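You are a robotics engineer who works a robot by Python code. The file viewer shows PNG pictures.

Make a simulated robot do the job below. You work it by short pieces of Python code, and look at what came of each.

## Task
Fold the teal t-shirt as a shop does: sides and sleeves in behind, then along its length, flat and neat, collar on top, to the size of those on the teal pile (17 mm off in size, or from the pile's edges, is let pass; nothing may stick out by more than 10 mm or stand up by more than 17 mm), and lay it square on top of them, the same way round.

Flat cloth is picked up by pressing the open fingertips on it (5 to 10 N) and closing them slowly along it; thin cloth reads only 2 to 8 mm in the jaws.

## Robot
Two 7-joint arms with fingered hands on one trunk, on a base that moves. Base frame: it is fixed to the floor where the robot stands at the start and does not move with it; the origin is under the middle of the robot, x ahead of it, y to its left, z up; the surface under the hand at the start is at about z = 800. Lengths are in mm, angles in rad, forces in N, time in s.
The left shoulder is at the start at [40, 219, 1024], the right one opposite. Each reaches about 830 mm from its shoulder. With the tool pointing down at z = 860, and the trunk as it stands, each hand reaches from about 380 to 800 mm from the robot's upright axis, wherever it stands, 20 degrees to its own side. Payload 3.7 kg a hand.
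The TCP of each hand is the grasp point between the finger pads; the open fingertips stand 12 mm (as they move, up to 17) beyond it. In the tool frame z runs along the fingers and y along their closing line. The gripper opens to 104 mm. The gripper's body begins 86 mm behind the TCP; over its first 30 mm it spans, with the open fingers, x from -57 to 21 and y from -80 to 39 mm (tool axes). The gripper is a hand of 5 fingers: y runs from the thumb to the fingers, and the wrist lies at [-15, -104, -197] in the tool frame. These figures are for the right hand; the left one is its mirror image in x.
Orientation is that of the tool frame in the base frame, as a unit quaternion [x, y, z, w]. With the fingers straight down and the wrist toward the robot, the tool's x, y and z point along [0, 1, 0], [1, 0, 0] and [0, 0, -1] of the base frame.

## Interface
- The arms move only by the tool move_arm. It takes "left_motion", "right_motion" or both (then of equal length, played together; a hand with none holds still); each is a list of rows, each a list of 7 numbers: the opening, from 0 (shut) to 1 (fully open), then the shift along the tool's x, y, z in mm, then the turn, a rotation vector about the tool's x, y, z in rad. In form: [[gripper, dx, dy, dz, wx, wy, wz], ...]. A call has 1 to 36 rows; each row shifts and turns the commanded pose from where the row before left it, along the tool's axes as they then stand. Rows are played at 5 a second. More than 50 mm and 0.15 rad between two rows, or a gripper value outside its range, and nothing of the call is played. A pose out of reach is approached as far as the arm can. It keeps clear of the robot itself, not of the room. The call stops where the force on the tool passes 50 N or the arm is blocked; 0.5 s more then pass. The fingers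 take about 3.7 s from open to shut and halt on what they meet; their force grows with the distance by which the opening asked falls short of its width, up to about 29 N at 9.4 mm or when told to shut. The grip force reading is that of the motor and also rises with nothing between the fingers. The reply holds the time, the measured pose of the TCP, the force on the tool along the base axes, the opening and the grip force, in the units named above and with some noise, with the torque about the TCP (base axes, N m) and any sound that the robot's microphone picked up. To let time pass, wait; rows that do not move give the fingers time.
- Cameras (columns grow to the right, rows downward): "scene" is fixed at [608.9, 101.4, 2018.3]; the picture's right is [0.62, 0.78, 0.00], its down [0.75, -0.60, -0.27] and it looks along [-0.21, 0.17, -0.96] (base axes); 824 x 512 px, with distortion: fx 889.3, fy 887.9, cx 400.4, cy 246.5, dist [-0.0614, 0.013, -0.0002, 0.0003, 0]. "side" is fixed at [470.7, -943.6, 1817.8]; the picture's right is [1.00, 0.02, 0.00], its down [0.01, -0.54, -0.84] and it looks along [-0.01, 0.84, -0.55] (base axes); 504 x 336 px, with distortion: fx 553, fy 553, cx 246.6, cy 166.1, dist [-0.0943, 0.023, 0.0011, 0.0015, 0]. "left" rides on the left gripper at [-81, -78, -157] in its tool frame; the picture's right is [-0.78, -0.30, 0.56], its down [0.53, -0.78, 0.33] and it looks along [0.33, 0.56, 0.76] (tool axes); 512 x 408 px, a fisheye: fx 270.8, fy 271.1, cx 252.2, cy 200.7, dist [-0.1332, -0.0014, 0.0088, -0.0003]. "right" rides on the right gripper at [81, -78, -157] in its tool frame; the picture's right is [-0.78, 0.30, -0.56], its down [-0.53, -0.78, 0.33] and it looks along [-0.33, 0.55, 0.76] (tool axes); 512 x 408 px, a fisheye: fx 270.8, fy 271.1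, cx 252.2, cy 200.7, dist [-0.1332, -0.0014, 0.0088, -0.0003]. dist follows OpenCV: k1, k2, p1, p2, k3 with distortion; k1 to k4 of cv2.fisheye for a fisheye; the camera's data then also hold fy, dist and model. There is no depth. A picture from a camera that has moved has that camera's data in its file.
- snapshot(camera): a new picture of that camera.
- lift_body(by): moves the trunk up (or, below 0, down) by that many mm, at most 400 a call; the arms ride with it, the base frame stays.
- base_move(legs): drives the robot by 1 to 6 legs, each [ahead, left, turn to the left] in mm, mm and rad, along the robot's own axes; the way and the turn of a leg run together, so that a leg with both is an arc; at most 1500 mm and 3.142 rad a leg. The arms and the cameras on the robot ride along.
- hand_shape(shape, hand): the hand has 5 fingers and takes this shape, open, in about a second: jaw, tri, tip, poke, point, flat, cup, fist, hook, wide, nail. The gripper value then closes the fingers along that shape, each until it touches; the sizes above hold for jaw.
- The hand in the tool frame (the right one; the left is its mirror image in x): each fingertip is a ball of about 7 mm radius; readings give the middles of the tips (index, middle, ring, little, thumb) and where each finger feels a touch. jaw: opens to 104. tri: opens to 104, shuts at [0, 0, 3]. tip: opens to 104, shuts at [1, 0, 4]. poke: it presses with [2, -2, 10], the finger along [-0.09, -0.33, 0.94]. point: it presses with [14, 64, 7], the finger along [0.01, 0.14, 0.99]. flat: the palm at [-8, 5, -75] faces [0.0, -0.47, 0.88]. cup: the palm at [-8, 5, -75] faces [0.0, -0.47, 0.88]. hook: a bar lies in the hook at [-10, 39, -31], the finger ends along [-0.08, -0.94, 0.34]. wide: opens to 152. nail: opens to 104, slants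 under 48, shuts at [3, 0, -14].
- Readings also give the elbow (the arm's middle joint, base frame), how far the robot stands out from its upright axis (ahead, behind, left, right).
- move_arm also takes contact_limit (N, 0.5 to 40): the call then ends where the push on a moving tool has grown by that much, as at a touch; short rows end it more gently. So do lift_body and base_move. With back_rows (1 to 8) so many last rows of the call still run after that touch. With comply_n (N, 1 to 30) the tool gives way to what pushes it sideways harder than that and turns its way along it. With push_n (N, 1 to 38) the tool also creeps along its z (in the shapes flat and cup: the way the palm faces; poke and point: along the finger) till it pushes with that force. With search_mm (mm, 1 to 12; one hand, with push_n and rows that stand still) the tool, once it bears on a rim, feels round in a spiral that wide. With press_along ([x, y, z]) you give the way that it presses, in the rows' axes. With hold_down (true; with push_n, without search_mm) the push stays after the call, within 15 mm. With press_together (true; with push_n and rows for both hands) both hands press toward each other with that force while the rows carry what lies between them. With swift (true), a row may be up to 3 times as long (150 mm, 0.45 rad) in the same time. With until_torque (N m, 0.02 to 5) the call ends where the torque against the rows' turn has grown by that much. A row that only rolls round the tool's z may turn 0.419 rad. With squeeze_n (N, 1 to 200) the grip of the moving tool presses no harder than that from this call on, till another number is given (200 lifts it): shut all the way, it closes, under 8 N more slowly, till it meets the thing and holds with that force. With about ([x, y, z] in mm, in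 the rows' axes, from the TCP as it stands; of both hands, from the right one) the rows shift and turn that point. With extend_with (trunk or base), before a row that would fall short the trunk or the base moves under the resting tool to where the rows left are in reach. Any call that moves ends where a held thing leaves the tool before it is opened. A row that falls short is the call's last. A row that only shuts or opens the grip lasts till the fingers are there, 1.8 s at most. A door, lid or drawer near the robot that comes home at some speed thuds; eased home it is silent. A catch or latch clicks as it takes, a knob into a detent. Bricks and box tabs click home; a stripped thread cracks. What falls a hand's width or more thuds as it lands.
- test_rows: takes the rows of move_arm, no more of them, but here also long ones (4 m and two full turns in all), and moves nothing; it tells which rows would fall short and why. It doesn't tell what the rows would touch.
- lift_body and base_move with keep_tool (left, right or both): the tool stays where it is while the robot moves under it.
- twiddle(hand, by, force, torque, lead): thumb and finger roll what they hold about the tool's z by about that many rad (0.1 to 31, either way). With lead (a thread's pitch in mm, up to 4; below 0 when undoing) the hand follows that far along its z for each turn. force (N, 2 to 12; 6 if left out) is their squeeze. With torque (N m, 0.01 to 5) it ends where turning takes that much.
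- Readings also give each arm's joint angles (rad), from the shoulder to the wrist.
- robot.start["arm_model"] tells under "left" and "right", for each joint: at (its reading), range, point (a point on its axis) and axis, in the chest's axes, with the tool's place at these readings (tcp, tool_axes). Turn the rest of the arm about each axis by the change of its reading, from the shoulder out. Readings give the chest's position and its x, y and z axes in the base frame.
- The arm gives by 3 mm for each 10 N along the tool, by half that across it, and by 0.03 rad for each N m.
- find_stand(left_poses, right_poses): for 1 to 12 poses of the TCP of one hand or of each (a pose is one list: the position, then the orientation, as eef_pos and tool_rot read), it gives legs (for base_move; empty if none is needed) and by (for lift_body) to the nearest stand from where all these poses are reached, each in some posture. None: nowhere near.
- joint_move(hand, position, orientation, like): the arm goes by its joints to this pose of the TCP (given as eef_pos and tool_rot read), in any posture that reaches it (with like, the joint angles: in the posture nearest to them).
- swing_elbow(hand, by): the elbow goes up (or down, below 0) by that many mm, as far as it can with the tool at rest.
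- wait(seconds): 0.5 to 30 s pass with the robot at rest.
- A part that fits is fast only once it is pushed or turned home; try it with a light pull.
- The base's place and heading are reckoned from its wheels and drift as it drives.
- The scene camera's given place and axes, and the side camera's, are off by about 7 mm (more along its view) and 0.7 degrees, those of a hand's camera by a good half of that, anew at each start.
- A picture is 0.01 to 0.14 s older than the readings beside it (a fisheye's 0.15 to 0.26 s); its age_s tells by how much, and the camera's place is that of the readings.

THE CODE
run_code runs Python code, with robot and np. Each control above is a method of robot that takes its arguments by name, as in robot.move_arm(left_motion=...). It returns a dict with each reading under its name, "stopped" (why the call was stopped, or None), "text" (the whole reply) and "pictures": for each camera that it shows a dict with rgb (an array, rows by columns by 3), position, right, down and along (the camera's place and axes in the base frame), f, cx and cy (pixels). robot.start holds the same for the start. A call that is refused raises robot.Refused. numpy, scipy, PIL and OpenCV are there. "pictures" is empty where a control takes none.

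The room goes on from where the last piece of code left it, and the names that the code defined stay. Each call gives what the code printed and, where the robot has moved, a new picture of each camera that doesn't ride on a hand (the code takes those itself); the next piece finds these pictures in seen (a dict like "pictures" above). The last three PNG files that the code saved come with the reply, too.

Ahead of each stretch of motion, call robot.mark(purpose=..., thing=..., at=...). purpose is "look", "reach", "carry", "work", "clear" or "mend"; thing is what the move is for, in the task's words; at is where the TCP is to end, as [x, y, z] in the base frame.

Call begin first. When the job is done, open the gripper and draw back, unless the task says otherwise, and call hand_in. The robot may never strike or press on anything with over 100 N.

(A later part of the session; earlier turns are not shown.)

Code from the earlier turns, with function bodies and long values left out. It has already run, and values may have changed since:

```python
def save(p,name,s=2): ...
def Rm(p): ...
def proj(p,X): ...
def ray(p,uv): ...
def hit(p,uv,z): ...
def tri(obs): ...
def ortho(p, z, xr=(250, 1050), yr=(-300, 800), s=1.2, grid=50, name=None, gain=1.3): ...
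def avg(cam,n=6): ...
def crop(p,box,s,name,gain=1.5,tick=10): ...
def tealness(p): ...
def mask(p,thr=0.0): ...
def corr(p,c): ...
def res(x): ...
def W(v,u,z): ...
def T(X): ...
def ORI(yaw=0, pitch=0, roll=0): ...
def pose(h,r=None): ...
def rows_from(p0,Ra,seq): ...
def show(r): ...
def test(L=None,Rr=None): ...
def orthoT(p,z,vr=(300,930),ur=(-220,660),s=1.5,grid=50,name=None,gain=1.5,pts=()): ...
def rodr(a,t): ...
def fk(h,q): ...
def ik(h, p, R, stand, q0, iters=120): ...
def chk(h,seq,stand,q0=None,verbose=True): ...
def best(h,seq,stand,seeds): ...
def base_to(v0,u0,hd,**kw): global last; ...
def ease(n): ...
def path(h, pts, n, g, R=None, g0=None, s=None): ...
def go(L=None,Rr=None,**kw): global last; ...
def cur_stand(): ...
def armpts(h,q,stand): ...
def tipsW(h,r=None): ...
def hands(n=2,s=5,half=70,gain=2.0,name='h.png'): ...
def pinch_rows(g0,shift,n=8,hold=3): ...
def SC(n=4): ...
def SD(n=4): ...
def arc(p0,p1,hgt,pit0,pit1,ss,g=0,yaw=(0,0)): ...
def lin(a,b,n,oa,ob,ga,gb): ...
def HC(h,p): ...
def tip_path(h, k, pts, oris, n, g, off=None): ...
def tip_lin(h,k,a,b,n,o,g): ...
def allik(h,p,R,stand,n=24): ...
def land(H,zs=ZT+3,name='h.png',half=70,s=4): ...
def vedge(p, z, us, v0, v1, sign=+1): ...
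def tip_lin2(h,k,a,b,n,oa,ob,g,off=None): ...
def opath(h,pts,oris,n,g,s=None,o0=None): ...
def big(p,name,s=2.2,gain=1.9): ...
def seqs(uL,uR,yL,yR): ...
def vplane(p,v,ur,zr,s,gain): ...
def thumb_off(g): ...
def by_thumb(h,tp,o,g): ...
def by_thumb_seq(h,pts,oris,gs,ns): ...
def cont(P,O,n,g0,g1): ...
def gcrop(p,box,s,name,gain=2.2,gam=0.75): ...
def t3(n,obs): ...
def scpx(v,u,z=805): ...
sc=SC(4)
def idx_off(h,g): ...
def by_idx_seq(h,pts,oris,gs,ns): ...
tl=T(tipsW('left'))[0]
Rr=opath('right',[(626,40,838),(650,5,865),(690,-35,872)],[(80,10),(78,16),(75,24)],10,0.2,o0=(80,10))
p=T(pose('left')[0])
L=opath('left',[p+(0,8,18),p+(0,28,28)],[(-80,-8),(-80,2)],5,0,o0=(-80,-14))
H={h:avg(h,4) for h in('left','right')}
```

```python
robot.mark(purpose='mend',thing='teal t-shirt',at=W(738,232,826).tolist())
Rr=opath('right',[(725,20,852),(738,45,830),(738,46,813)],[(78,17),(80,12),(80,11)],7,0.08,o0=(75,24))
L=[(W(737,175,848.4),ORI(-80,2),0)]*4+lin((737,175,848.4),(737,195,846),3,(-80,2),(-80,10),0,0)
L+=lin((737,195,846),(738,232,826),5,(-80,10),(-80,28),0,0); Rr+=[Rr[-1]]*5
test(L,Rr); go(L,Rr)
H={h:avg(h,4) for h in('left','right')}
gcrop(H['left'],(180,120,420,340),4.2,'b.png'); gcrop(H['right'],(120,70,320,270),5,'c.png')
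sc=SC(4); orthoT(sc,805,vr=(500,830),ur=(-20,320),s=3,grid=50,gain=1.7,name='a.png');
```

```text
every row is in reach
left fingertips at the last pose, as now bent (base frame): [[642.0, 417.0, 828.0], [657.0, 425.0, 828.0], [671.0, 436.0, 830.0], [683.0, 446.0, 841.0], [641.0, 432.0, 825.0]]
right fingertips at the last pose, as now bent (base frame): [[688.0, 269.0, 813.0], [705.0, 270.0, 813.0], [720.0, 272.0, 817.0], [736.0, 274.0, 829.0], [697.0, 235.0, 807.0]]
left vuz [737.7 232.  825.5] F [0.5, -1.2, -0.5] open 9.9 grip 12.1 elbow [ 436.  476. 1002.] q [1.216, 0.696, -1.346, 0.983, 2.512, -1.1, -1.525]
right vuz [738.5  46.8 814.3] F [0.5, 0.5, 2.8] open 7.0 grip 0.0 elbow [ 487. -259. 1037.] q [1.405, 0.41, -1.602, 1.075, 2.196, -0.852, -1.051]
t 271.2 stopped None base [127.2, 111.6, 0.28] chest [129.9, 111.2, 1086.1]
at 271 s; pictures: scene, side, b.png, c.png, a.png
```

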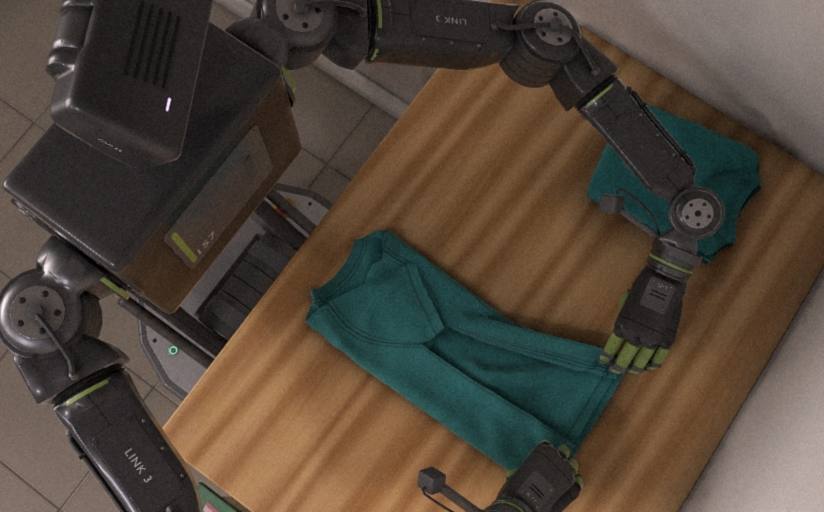

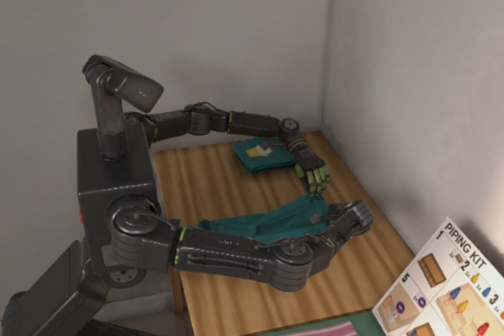

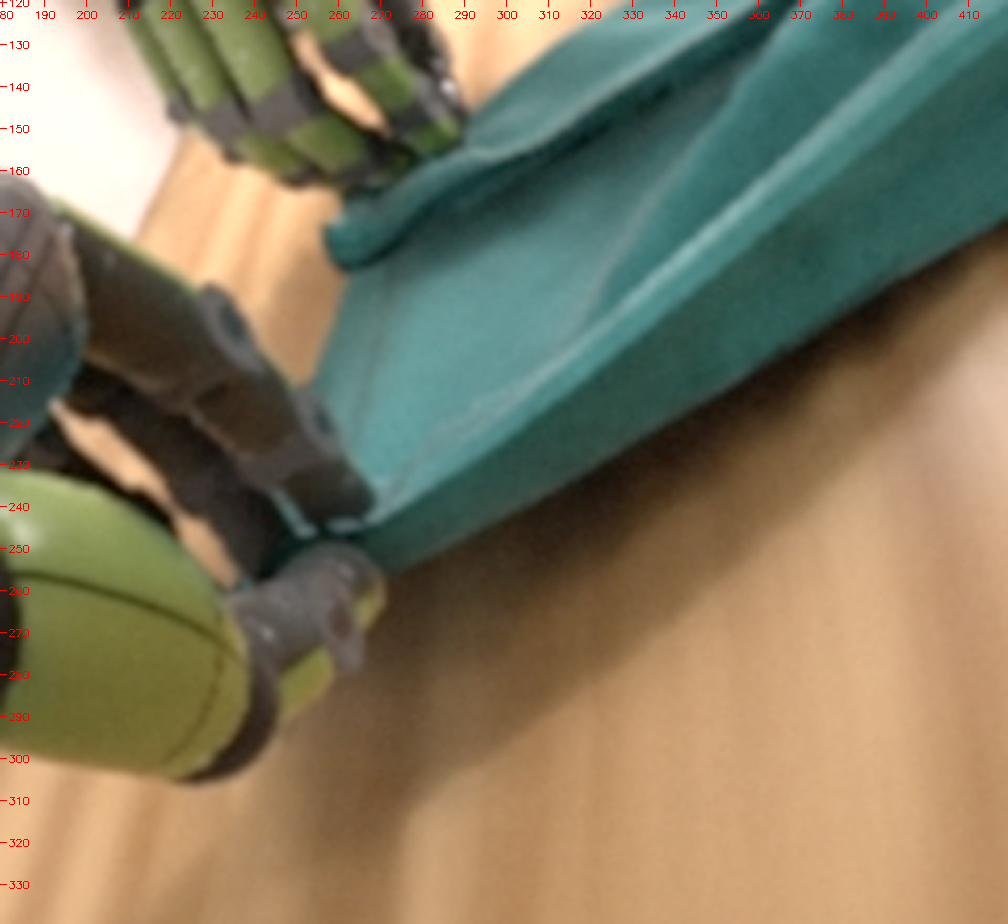

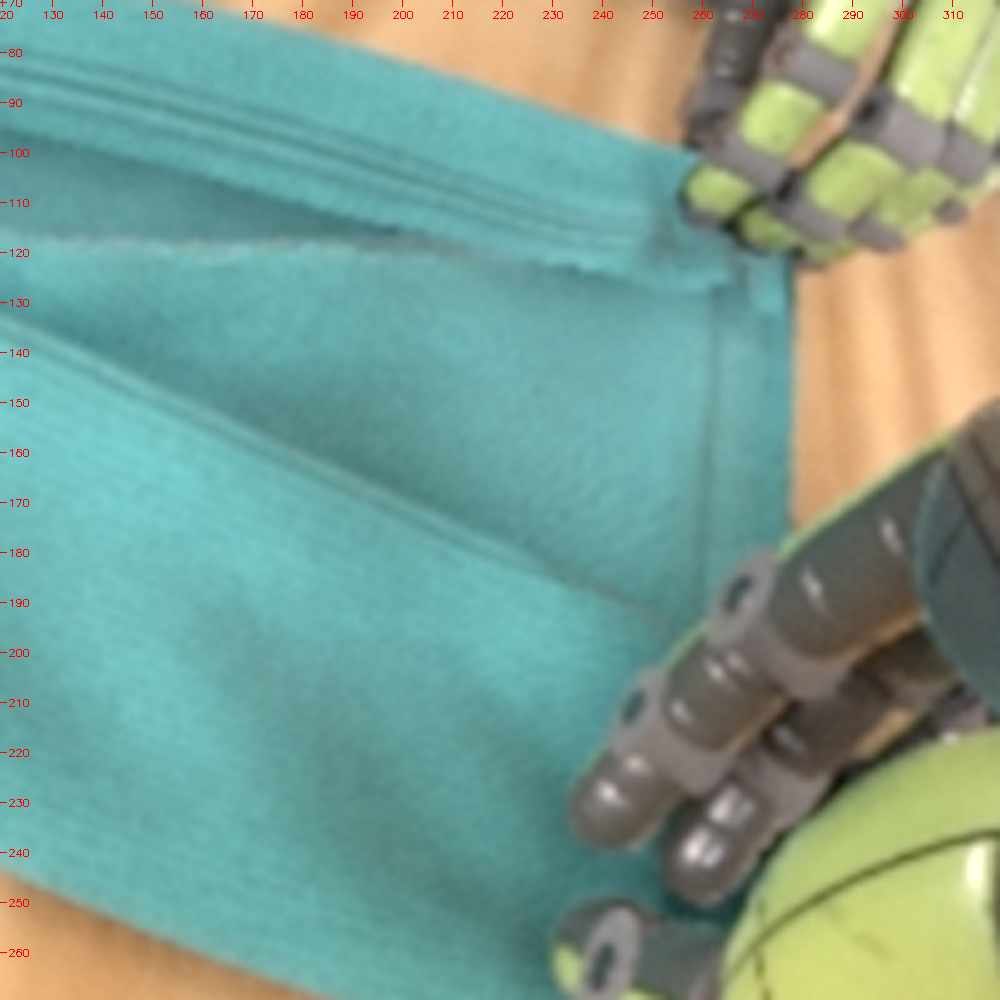

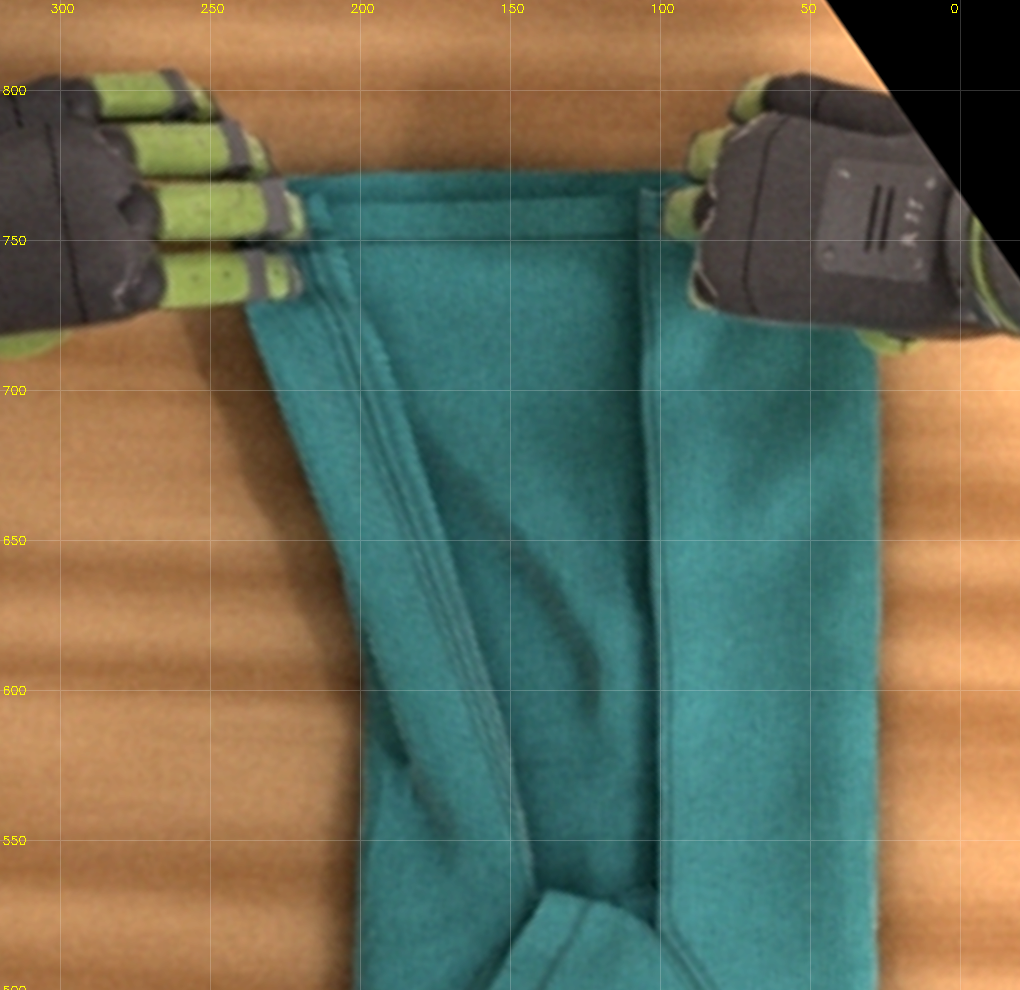

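```python
robot.mark(purpose='mend',thing='teal t-shirt',at=W(738,158,814).tolist())
L=opath('left',[(738,205,850),(738,168,855),(738,143,843)],[(-80,30),(-80,30),(-80,28)],8,0,o0=(-80,28))
go(L,None)
H={h:avg(h,3) for h in('left','right')}
gcrop(H['left'],(180,120,420,340),4.2,'b.png'); gcrop(H['right'],(120,70,320,270),5,'c.png')
```

```text
left vuz [738.5 142.4 843.2] F [0.6, -0.2, -0.1] open 9.9 grip 12.0 elbow [454. 449. 999.] q [1.227, 0.593, -1.321, 1.115, 2.37, -0.93, -1.332]
right vuz [738.5  47.2 814.4] F [0.5, 1.0, 2.7] open 9.5 grip 0.0 elbow [ 487. -259. 1037.] q [1.405, 0.41, -1.602, 1.075, 2.196, -0.852, -1.051]
t 273.3 stopped None base [127.2, 111.6, 0.28] chest [130.0, 111.1, 1086.5]
at 274 s; pictures: scene, side, b.png, c.png
```

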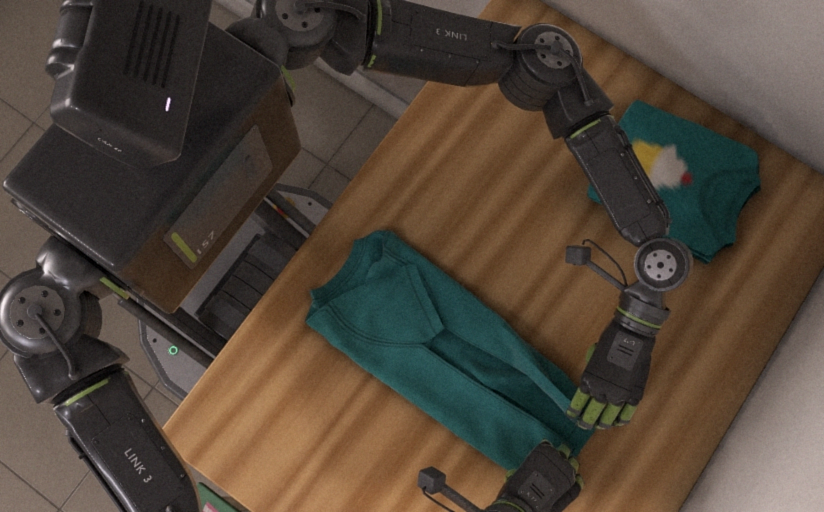

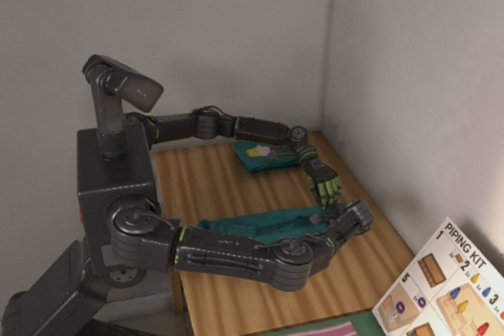

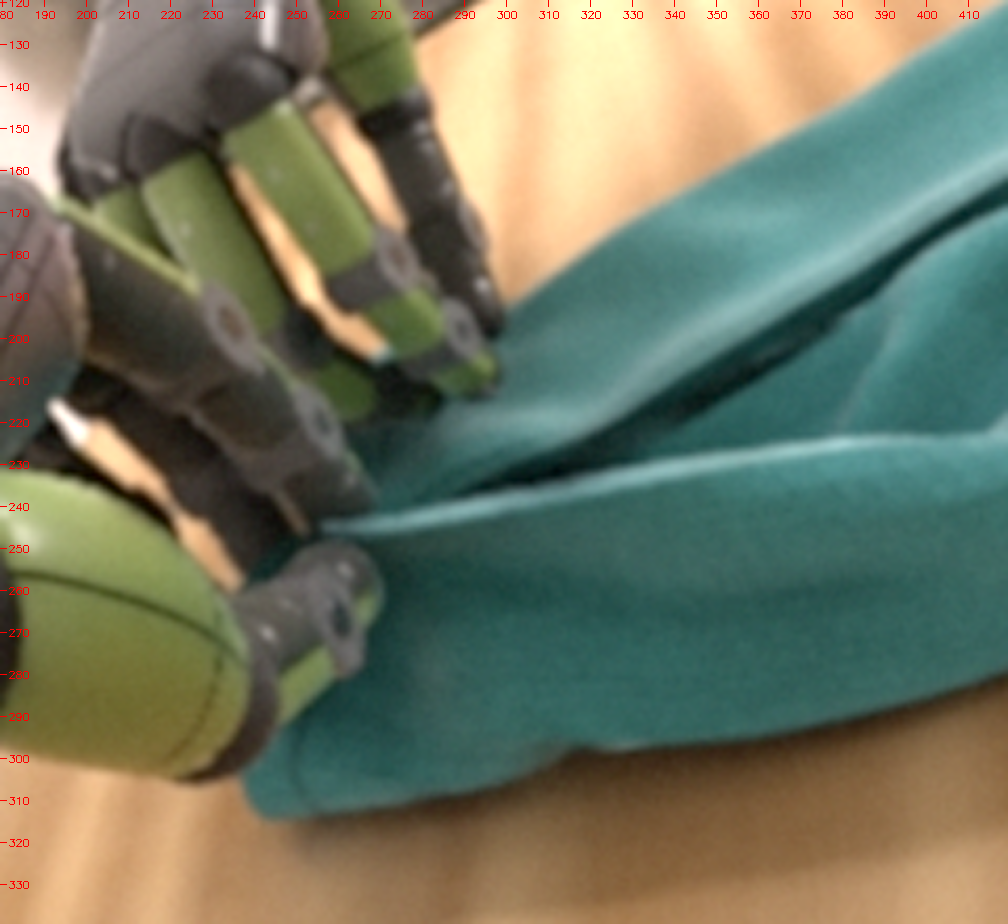

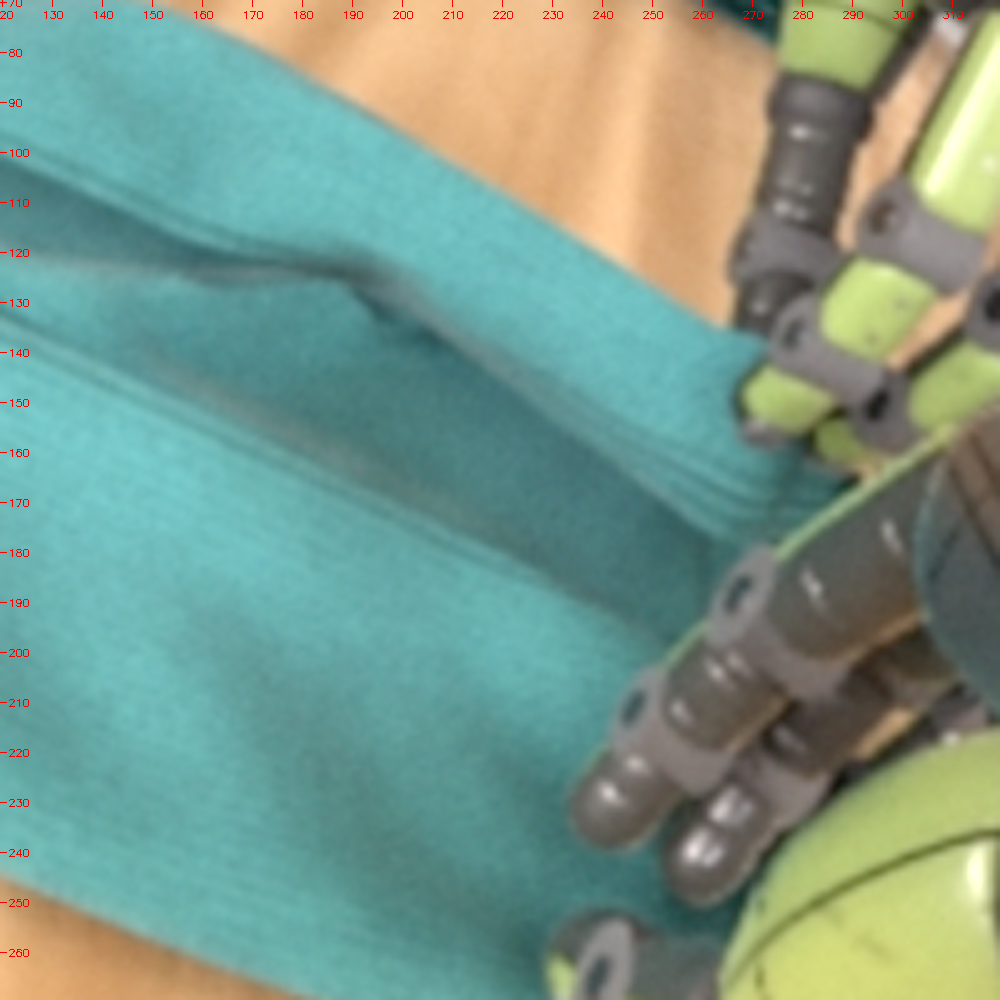

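```python
robot.mark(purpose='mend',thing='teal t-shirt',at=W(742,222,835).tolist())
L=opath('left',[(738,175,850),(738,212,840),(738,230,819)],[(-80,26),(-78,22),(-76,18)],8,0,o0=(-80,28))
L+=lin((738,230,819),(738,233,822),4,(-76,18),(-76,18),0.1,0.3)
L+=lin((738,233,822),(740,236,842),2,(-76,18),(-75,10),.3,.3)+lin((740,236,842),(742,222,840),3,(-75,10),(-74,-8),.3,.3)
test(L,None); go(L,None)
H={h:avg(h,4) for h in('left','right')}
print(np.round(T(tipsW('left')),1).tolist())
gcrop(H['left'],(180,140,400,340),4.5,'b.png'); gcrop(H['right'],(120,50,320,250),5,'c.png')
orthoT(HC('left',H['left']),808,vr=(620,800),ur=(90,290),s=5,grid=20,gain=2.4,name='a.png',pts=T(tipsW('left'))[:,:2]);
```

```text
every row is in reach
left fingertips at the last pose, as now bent (base frame): [[649.0, 410.0, 834.0], [663.0, 419.0, 835.0], [677.0, 431.0, 839.0], [691.0, 436.0, 850.0], [646.0, 424.0, 840.0]]
left vuz [741.7 222.5 839.3] F [0.0, 0.2, 0.2] open 31.7 grip 0.0 elbow [ 475.  437. 1080.] q [1.552, 0.553, -1.665, 1.11, 1.972, -1.105, -0.834]
right vuz [738.4  46.6 814.5] F [0.1, 0.6, 3.5] open 7.5 grip 0.0 elbow [ 487. -259. 1037.] q [1.405, 0.41, -1.602, 1.075, 2.196, -0.852, -1.051]
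t 278.5 stopped None base [127.2, 111.5, 0.28] chest [130.5, 110.4, 1086.8]
[[742.3, 201.1, 832.3], [758.1, 203.8, 832.5], [775.4, 207.8, 836.1], [790.3, 209.4, 847.7], [734.9, 245.5, 841.0]]
at 278 s; pictures: scene, side, b.png, c.png, a.png
```

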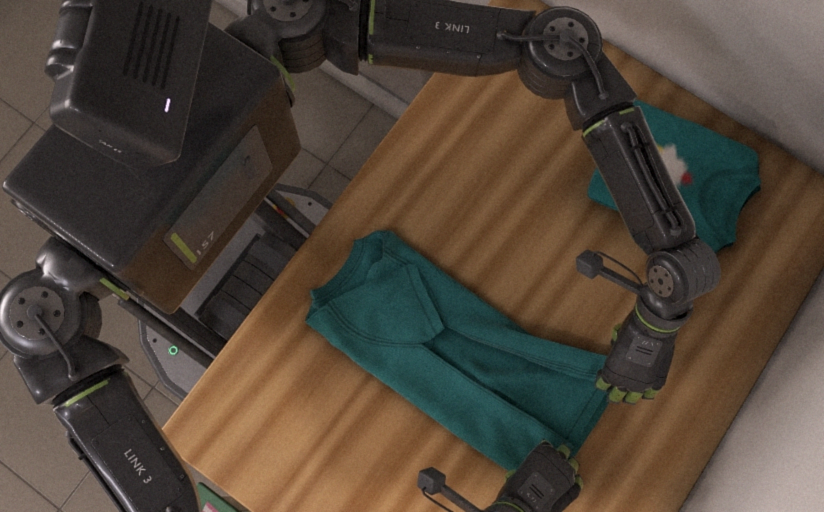

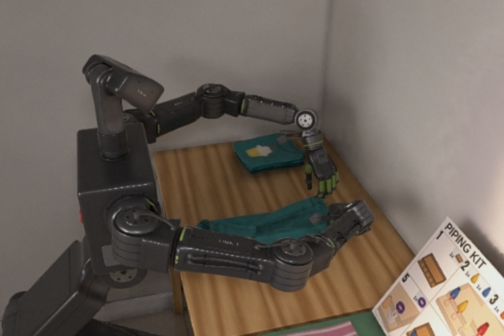

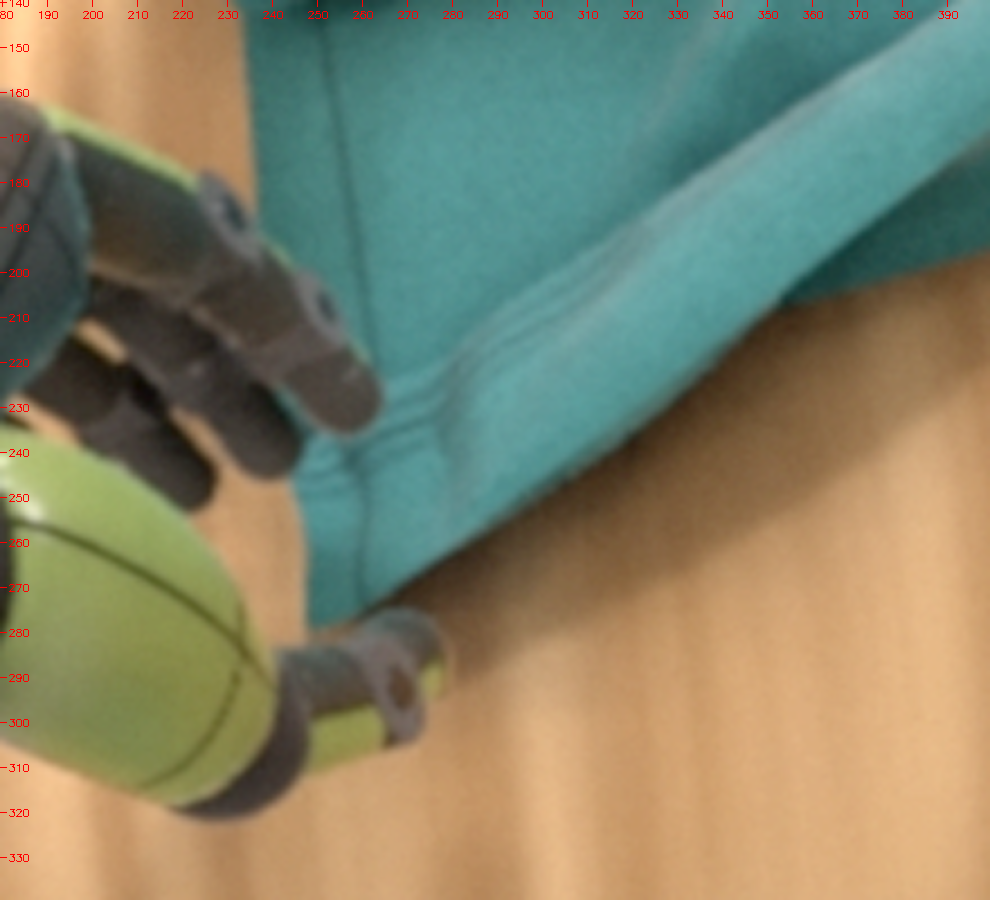

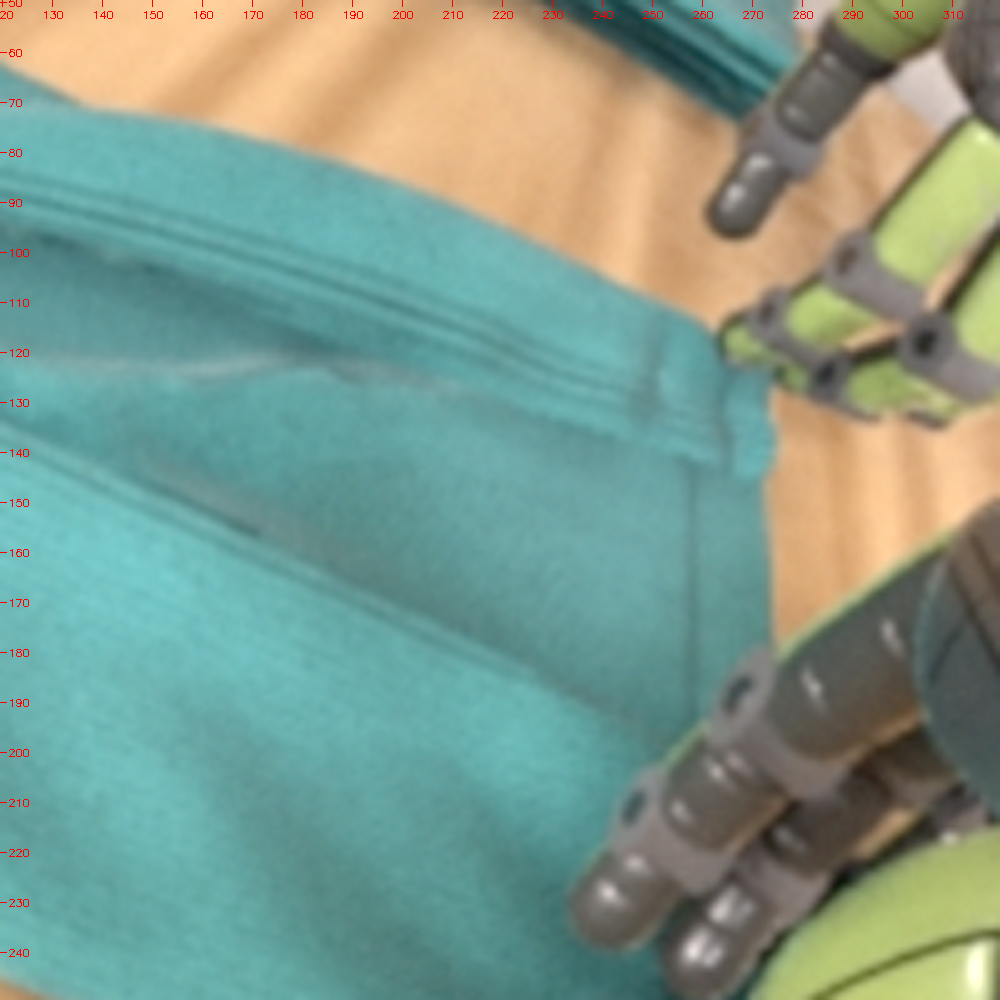

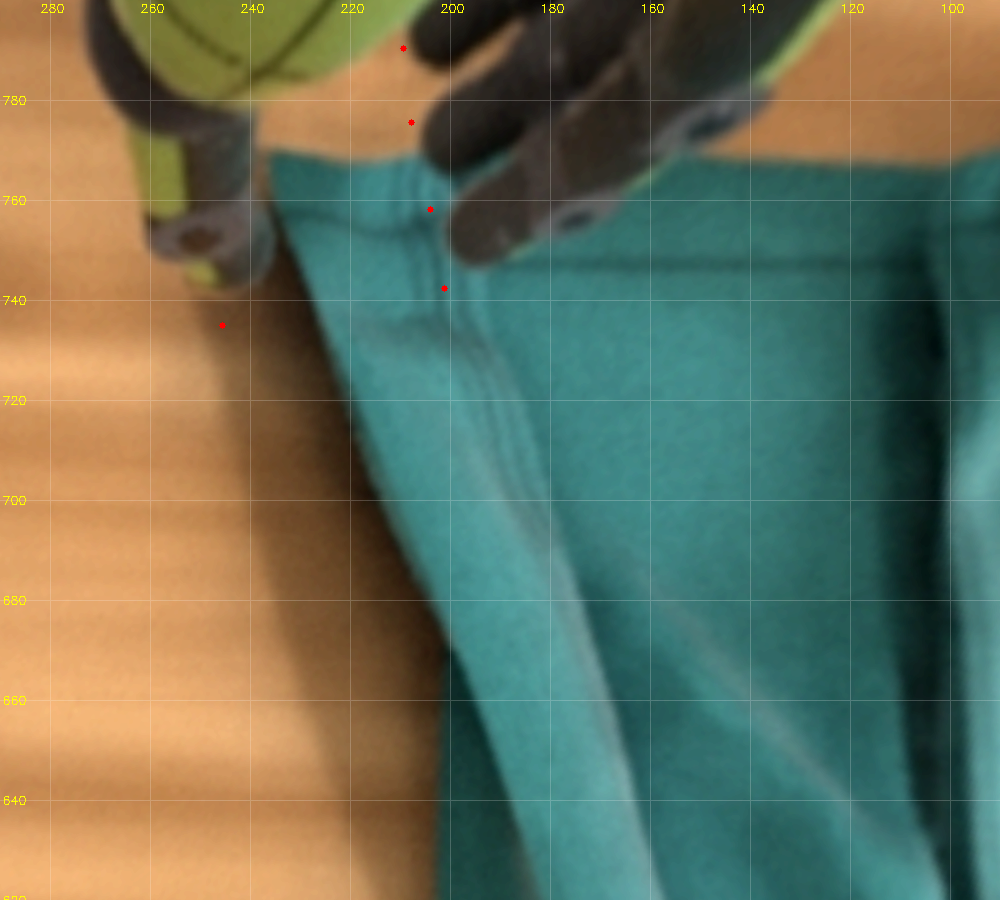

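```python
robot.mark(purpose='mend',thing='teal t-shirt',at=W(742,207,819).tolist())
tl=T(tipsW('left'))[0]
L=by_idx_seq('left',[tl,(739,182,822),(738,182,809),(738,194,808.5),(738,201,812.5),(738,201,812.5)],[(-74,-8),(-78,-13),(-80,-15),(-80,-16),(-80,-16),(-80,-16)],[.3,.28,.27,.2,0,0],[2,2,3,6,2])
go(L,None,squeeze_n=12)
H={h:avg(h,3) for h in('left','right')}
gcrop(H['left'],(200,180,340,320),5,'a.png')
p=T(pose('left')[0])
L=opath('left',[p+(1,-2,22),p+(2,-16,45)],[(-80,-13),(-80,-10)],5,0,o0=(-80,-16))
go(L,None)
H={h:avg(h,4) for h in('left','right')}
gcrop(H['left'],(180,140,400,340),4.5,'b.png'); gcrop(H['right'],(120,50,320,250),5,'c.png')
```

```text
left vuz [741.  210.1 817.9] F [-0.3, 0.1, 0.3] open 21.1 grip 0.1 elbow [ 492.  398. 1080.] q [1.559, 0.419, -1.737, 0.995, 1.944, -1.185, -0.906]
right vuz [738.4  47.1 815.1] F [-0.3, 0.5, 2.2] open 7.5 grip 0.1 elbow [ 487. -259. 1037.] q [1.407, 0.41, -1.599, 1.077, 2.194, -0.853, -1.047]
t 280.8 stopped stopped in row 7 (left hand): the held thing left the tool; the commanded pose is now the measured one base [127.2, 111.6, 0.28] chest [130.4, 110.9, 1086.3]
left vuz [742.6 194.4 862.8] F [0.3, 0.1, 0.5] open 0.0 grip 3.0 elbow [ 488.  409. 1092.] q [1.595, 0.454, -1.655, 1.038, 1.986, -1.204, -0.888]
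right vuz [738.6  46.7 815.1] F [-0.2, 0.7, 2.4] open 7.3 grip 0.0 elbow [ 487. -259. 1037.] q [1.407, 0.41, -1.599, 1.075, 2.194, -0.853, -1.047]
t 282.3 stopped None base [127.2, 111.6, 0.28] chest [130.4, 110.9, 1086.3]
at 282 s; pictures: scene, side, a.png, b.png, c.png
```

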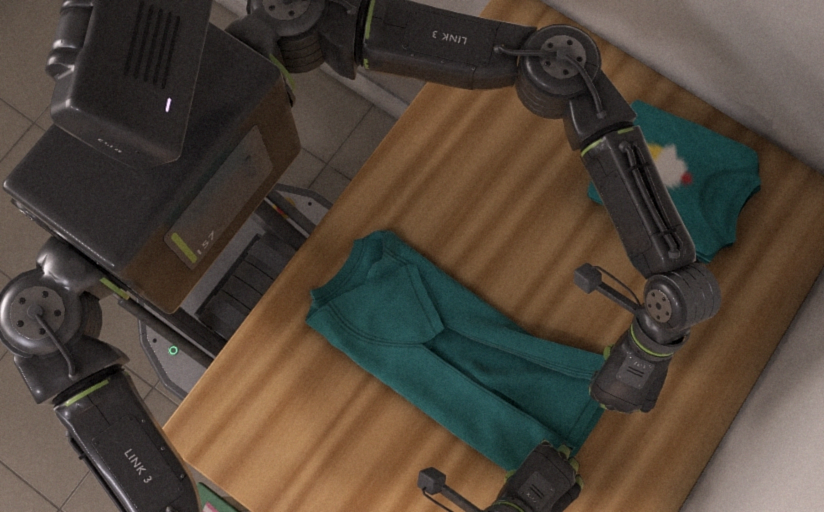

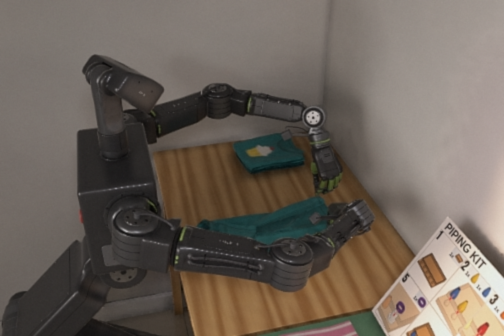

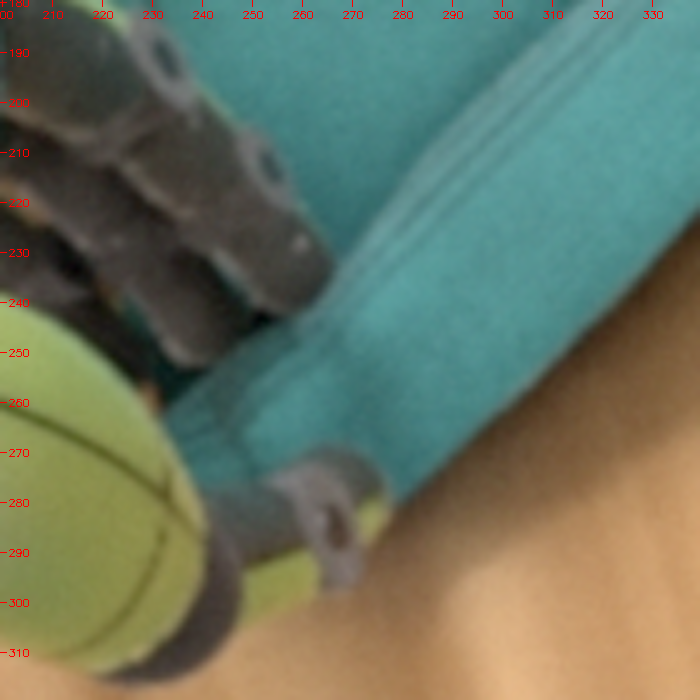

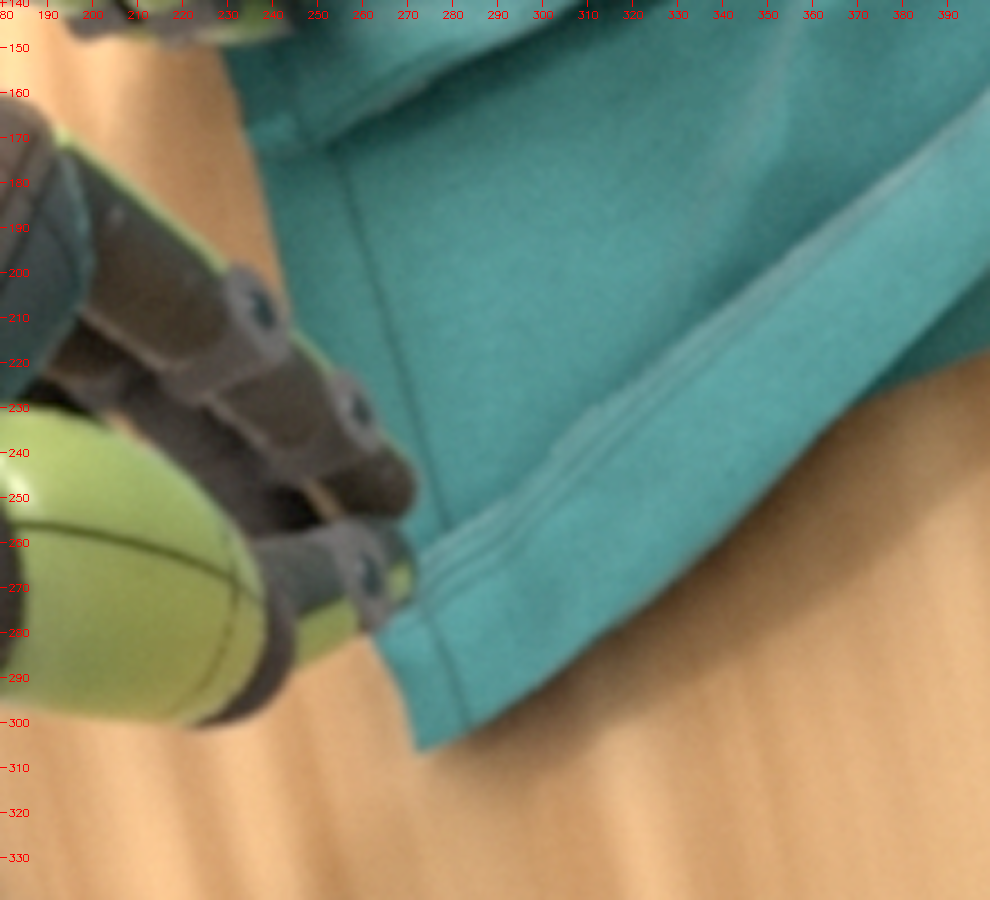

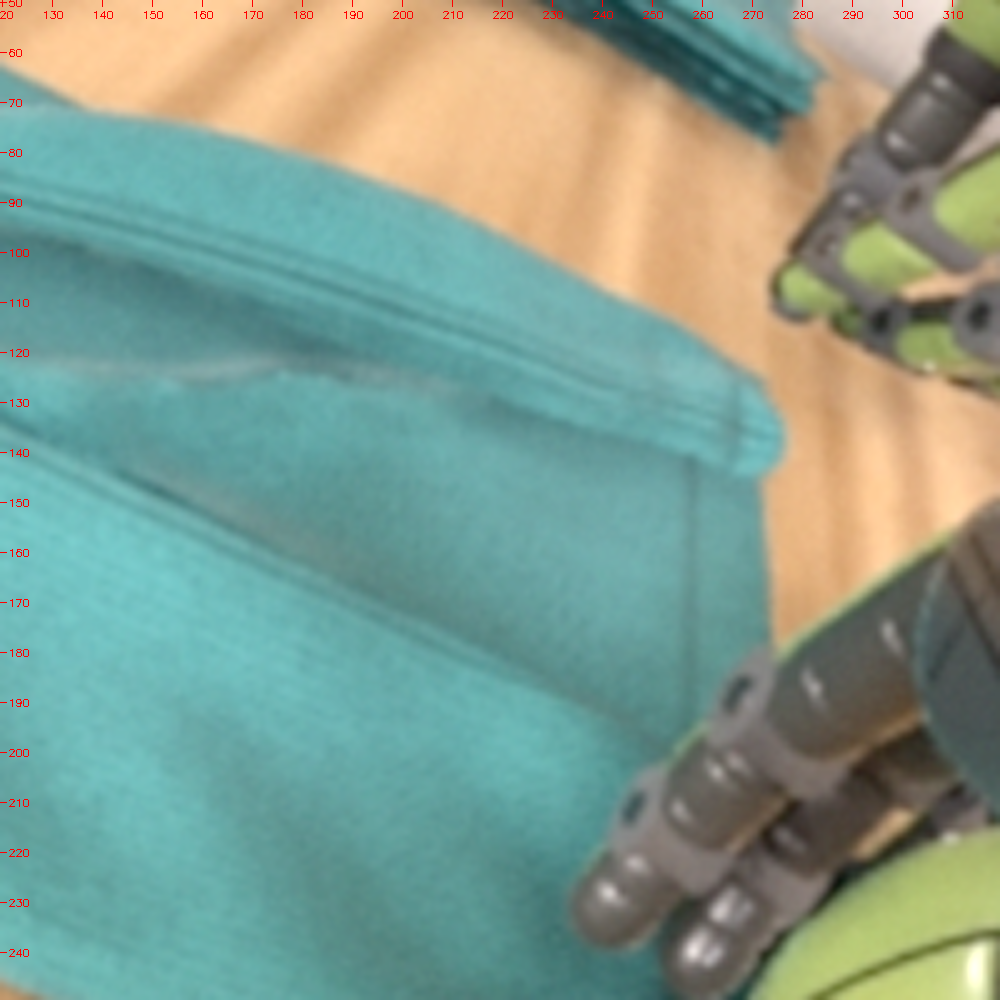

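```python
orthoT(HC('left',H['left']),808,vr=(620,800),ur=(90,290),s=4,grid=20,gain=2.4,name='c.png')
robot.mark(purpose='mend',thing='teal t-shirt',at=W(742,209,819).tolist())
tl=T(tipsW('left'))[0]
L=by_idx_seq('left',[tl,(739,183,824),(738,184,809),(738,196,808.5)],[(-80,-10),(-80,-14),(-80,-15),(-80,-16)],[0,.24,.27,.22],[4,2,3])
go(L,None)
H={h:avg(h,3) for h in('left','right')}
gcrop(H['left'],(200,180,340,320),6,'a.png')
```

```text
left vuz [741.7 213.3 817.2] F [0.0, -0.1, 0.4] open 20.7 grip 4.8 elbow [ 490.  402. 1079.] q [1.559, 0.431, -1.733, 1.007, 1.941, -1.176, -0.904]
right vuz [738.3  47.  815.1] F [0.5, 0.2, 1.8] open 7.5 grip 0.1 elbow [ 487. -260. 1037.] q [1.408, 0.412, -1.6, 1.079, 2.192, -0.853, -1.045]
t 284.6 stopped None base [127.2, 111.6, 0.28] chest [130.3, 110.8, 1085.4]
at 285 s; pictures: scene, side, c.png, a.png
```

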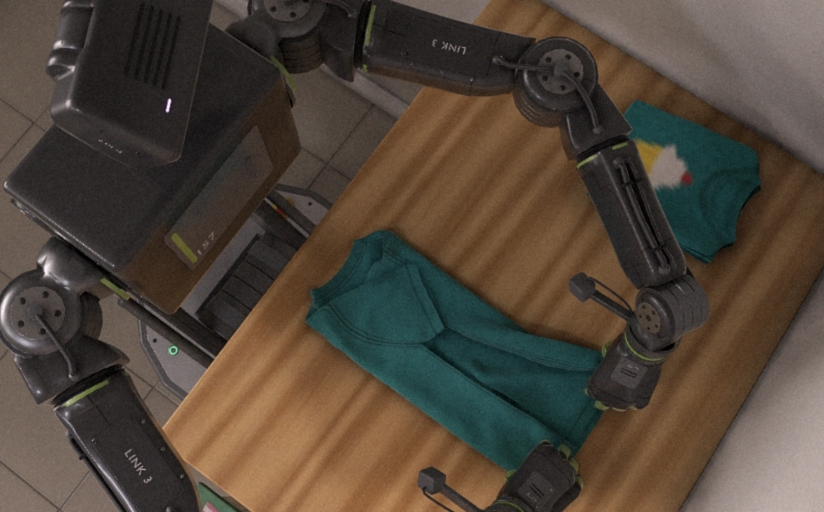

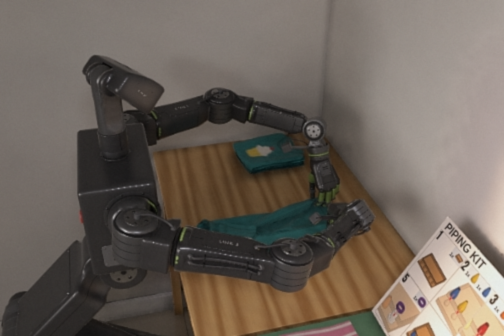

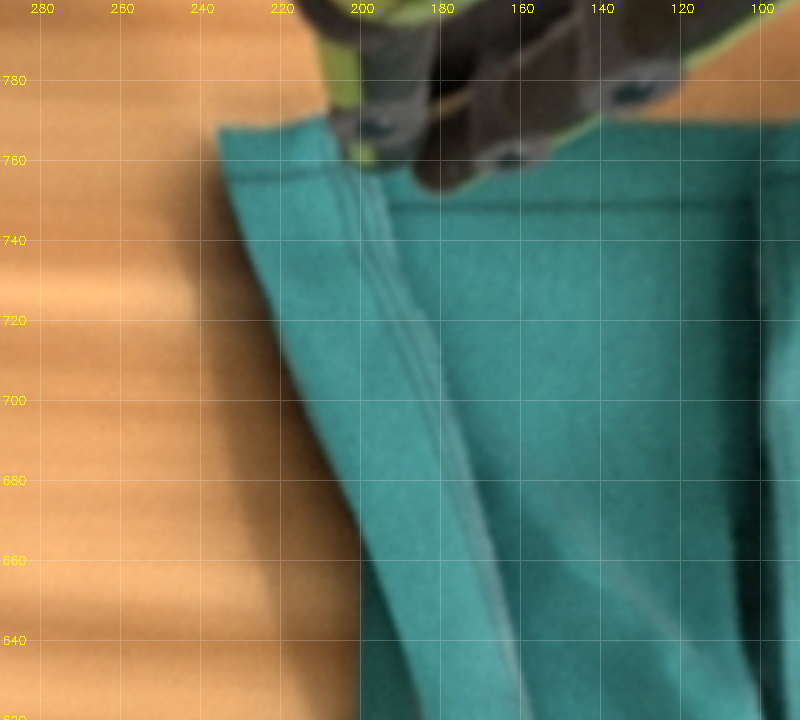

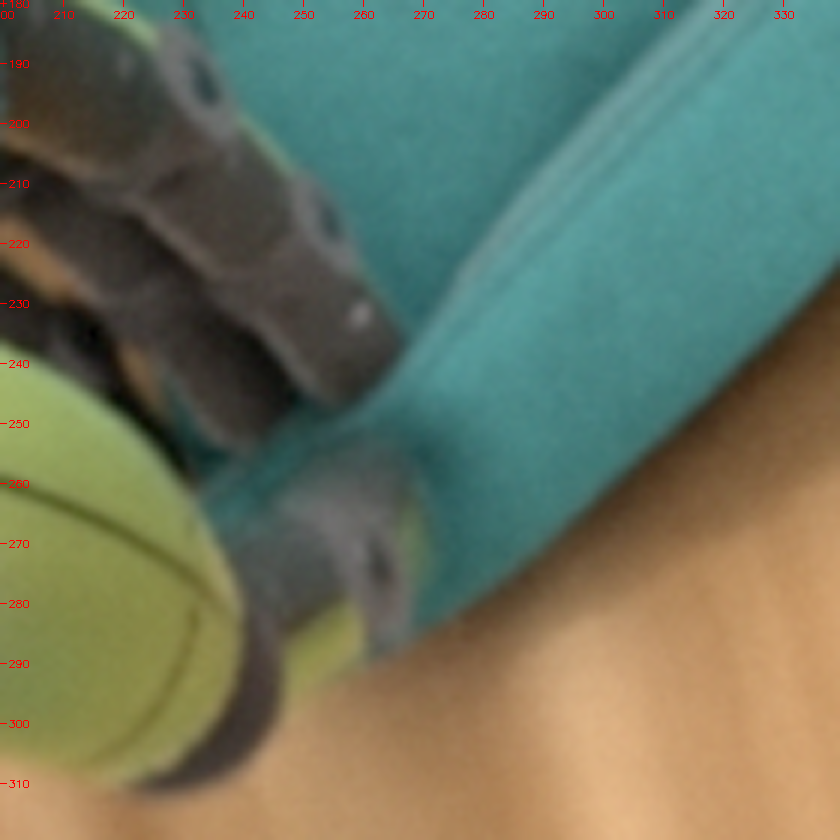

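```python
L=by_idx_seq('left',[(738,196,808.5),(738,202,812),(738,202,812)],[(-80,-16)]*3,[.19,0,0],[5,3])
go(L,None,squeeze_n=12)
H={h:avg(h,3) for h in('left','right')}
gcrop(H['left'],(200,180,340,320),6,'a.png'); gcrop(H['right'],(200,70,320,190),7,'c.png')
```

```text
left vuz [742.9 209.  816.9] F [0.1, -0.1, 0.4] open 7.5 grip 12.6 elbow [ 492.  397. 1079.] q [1.559, 0.415, -1.733, 0.993, 1.936, -1.18, -0.897]
right vuz [738.3  47.  815.1] F [0.5, -0.1, 1.9] open 7.5 grip 0.1 elbow [ 487. -260. 1037.] q [1.408, 0.412, -1.6, 1.079, 2.192, -0.853, -1.045]
t 287.2 stopped None base [127.2, 111.6, 0.28] chest [130.4, 110.7, 1085.4]
at 287 s; pictures: scene, side, a.png, c.png
```

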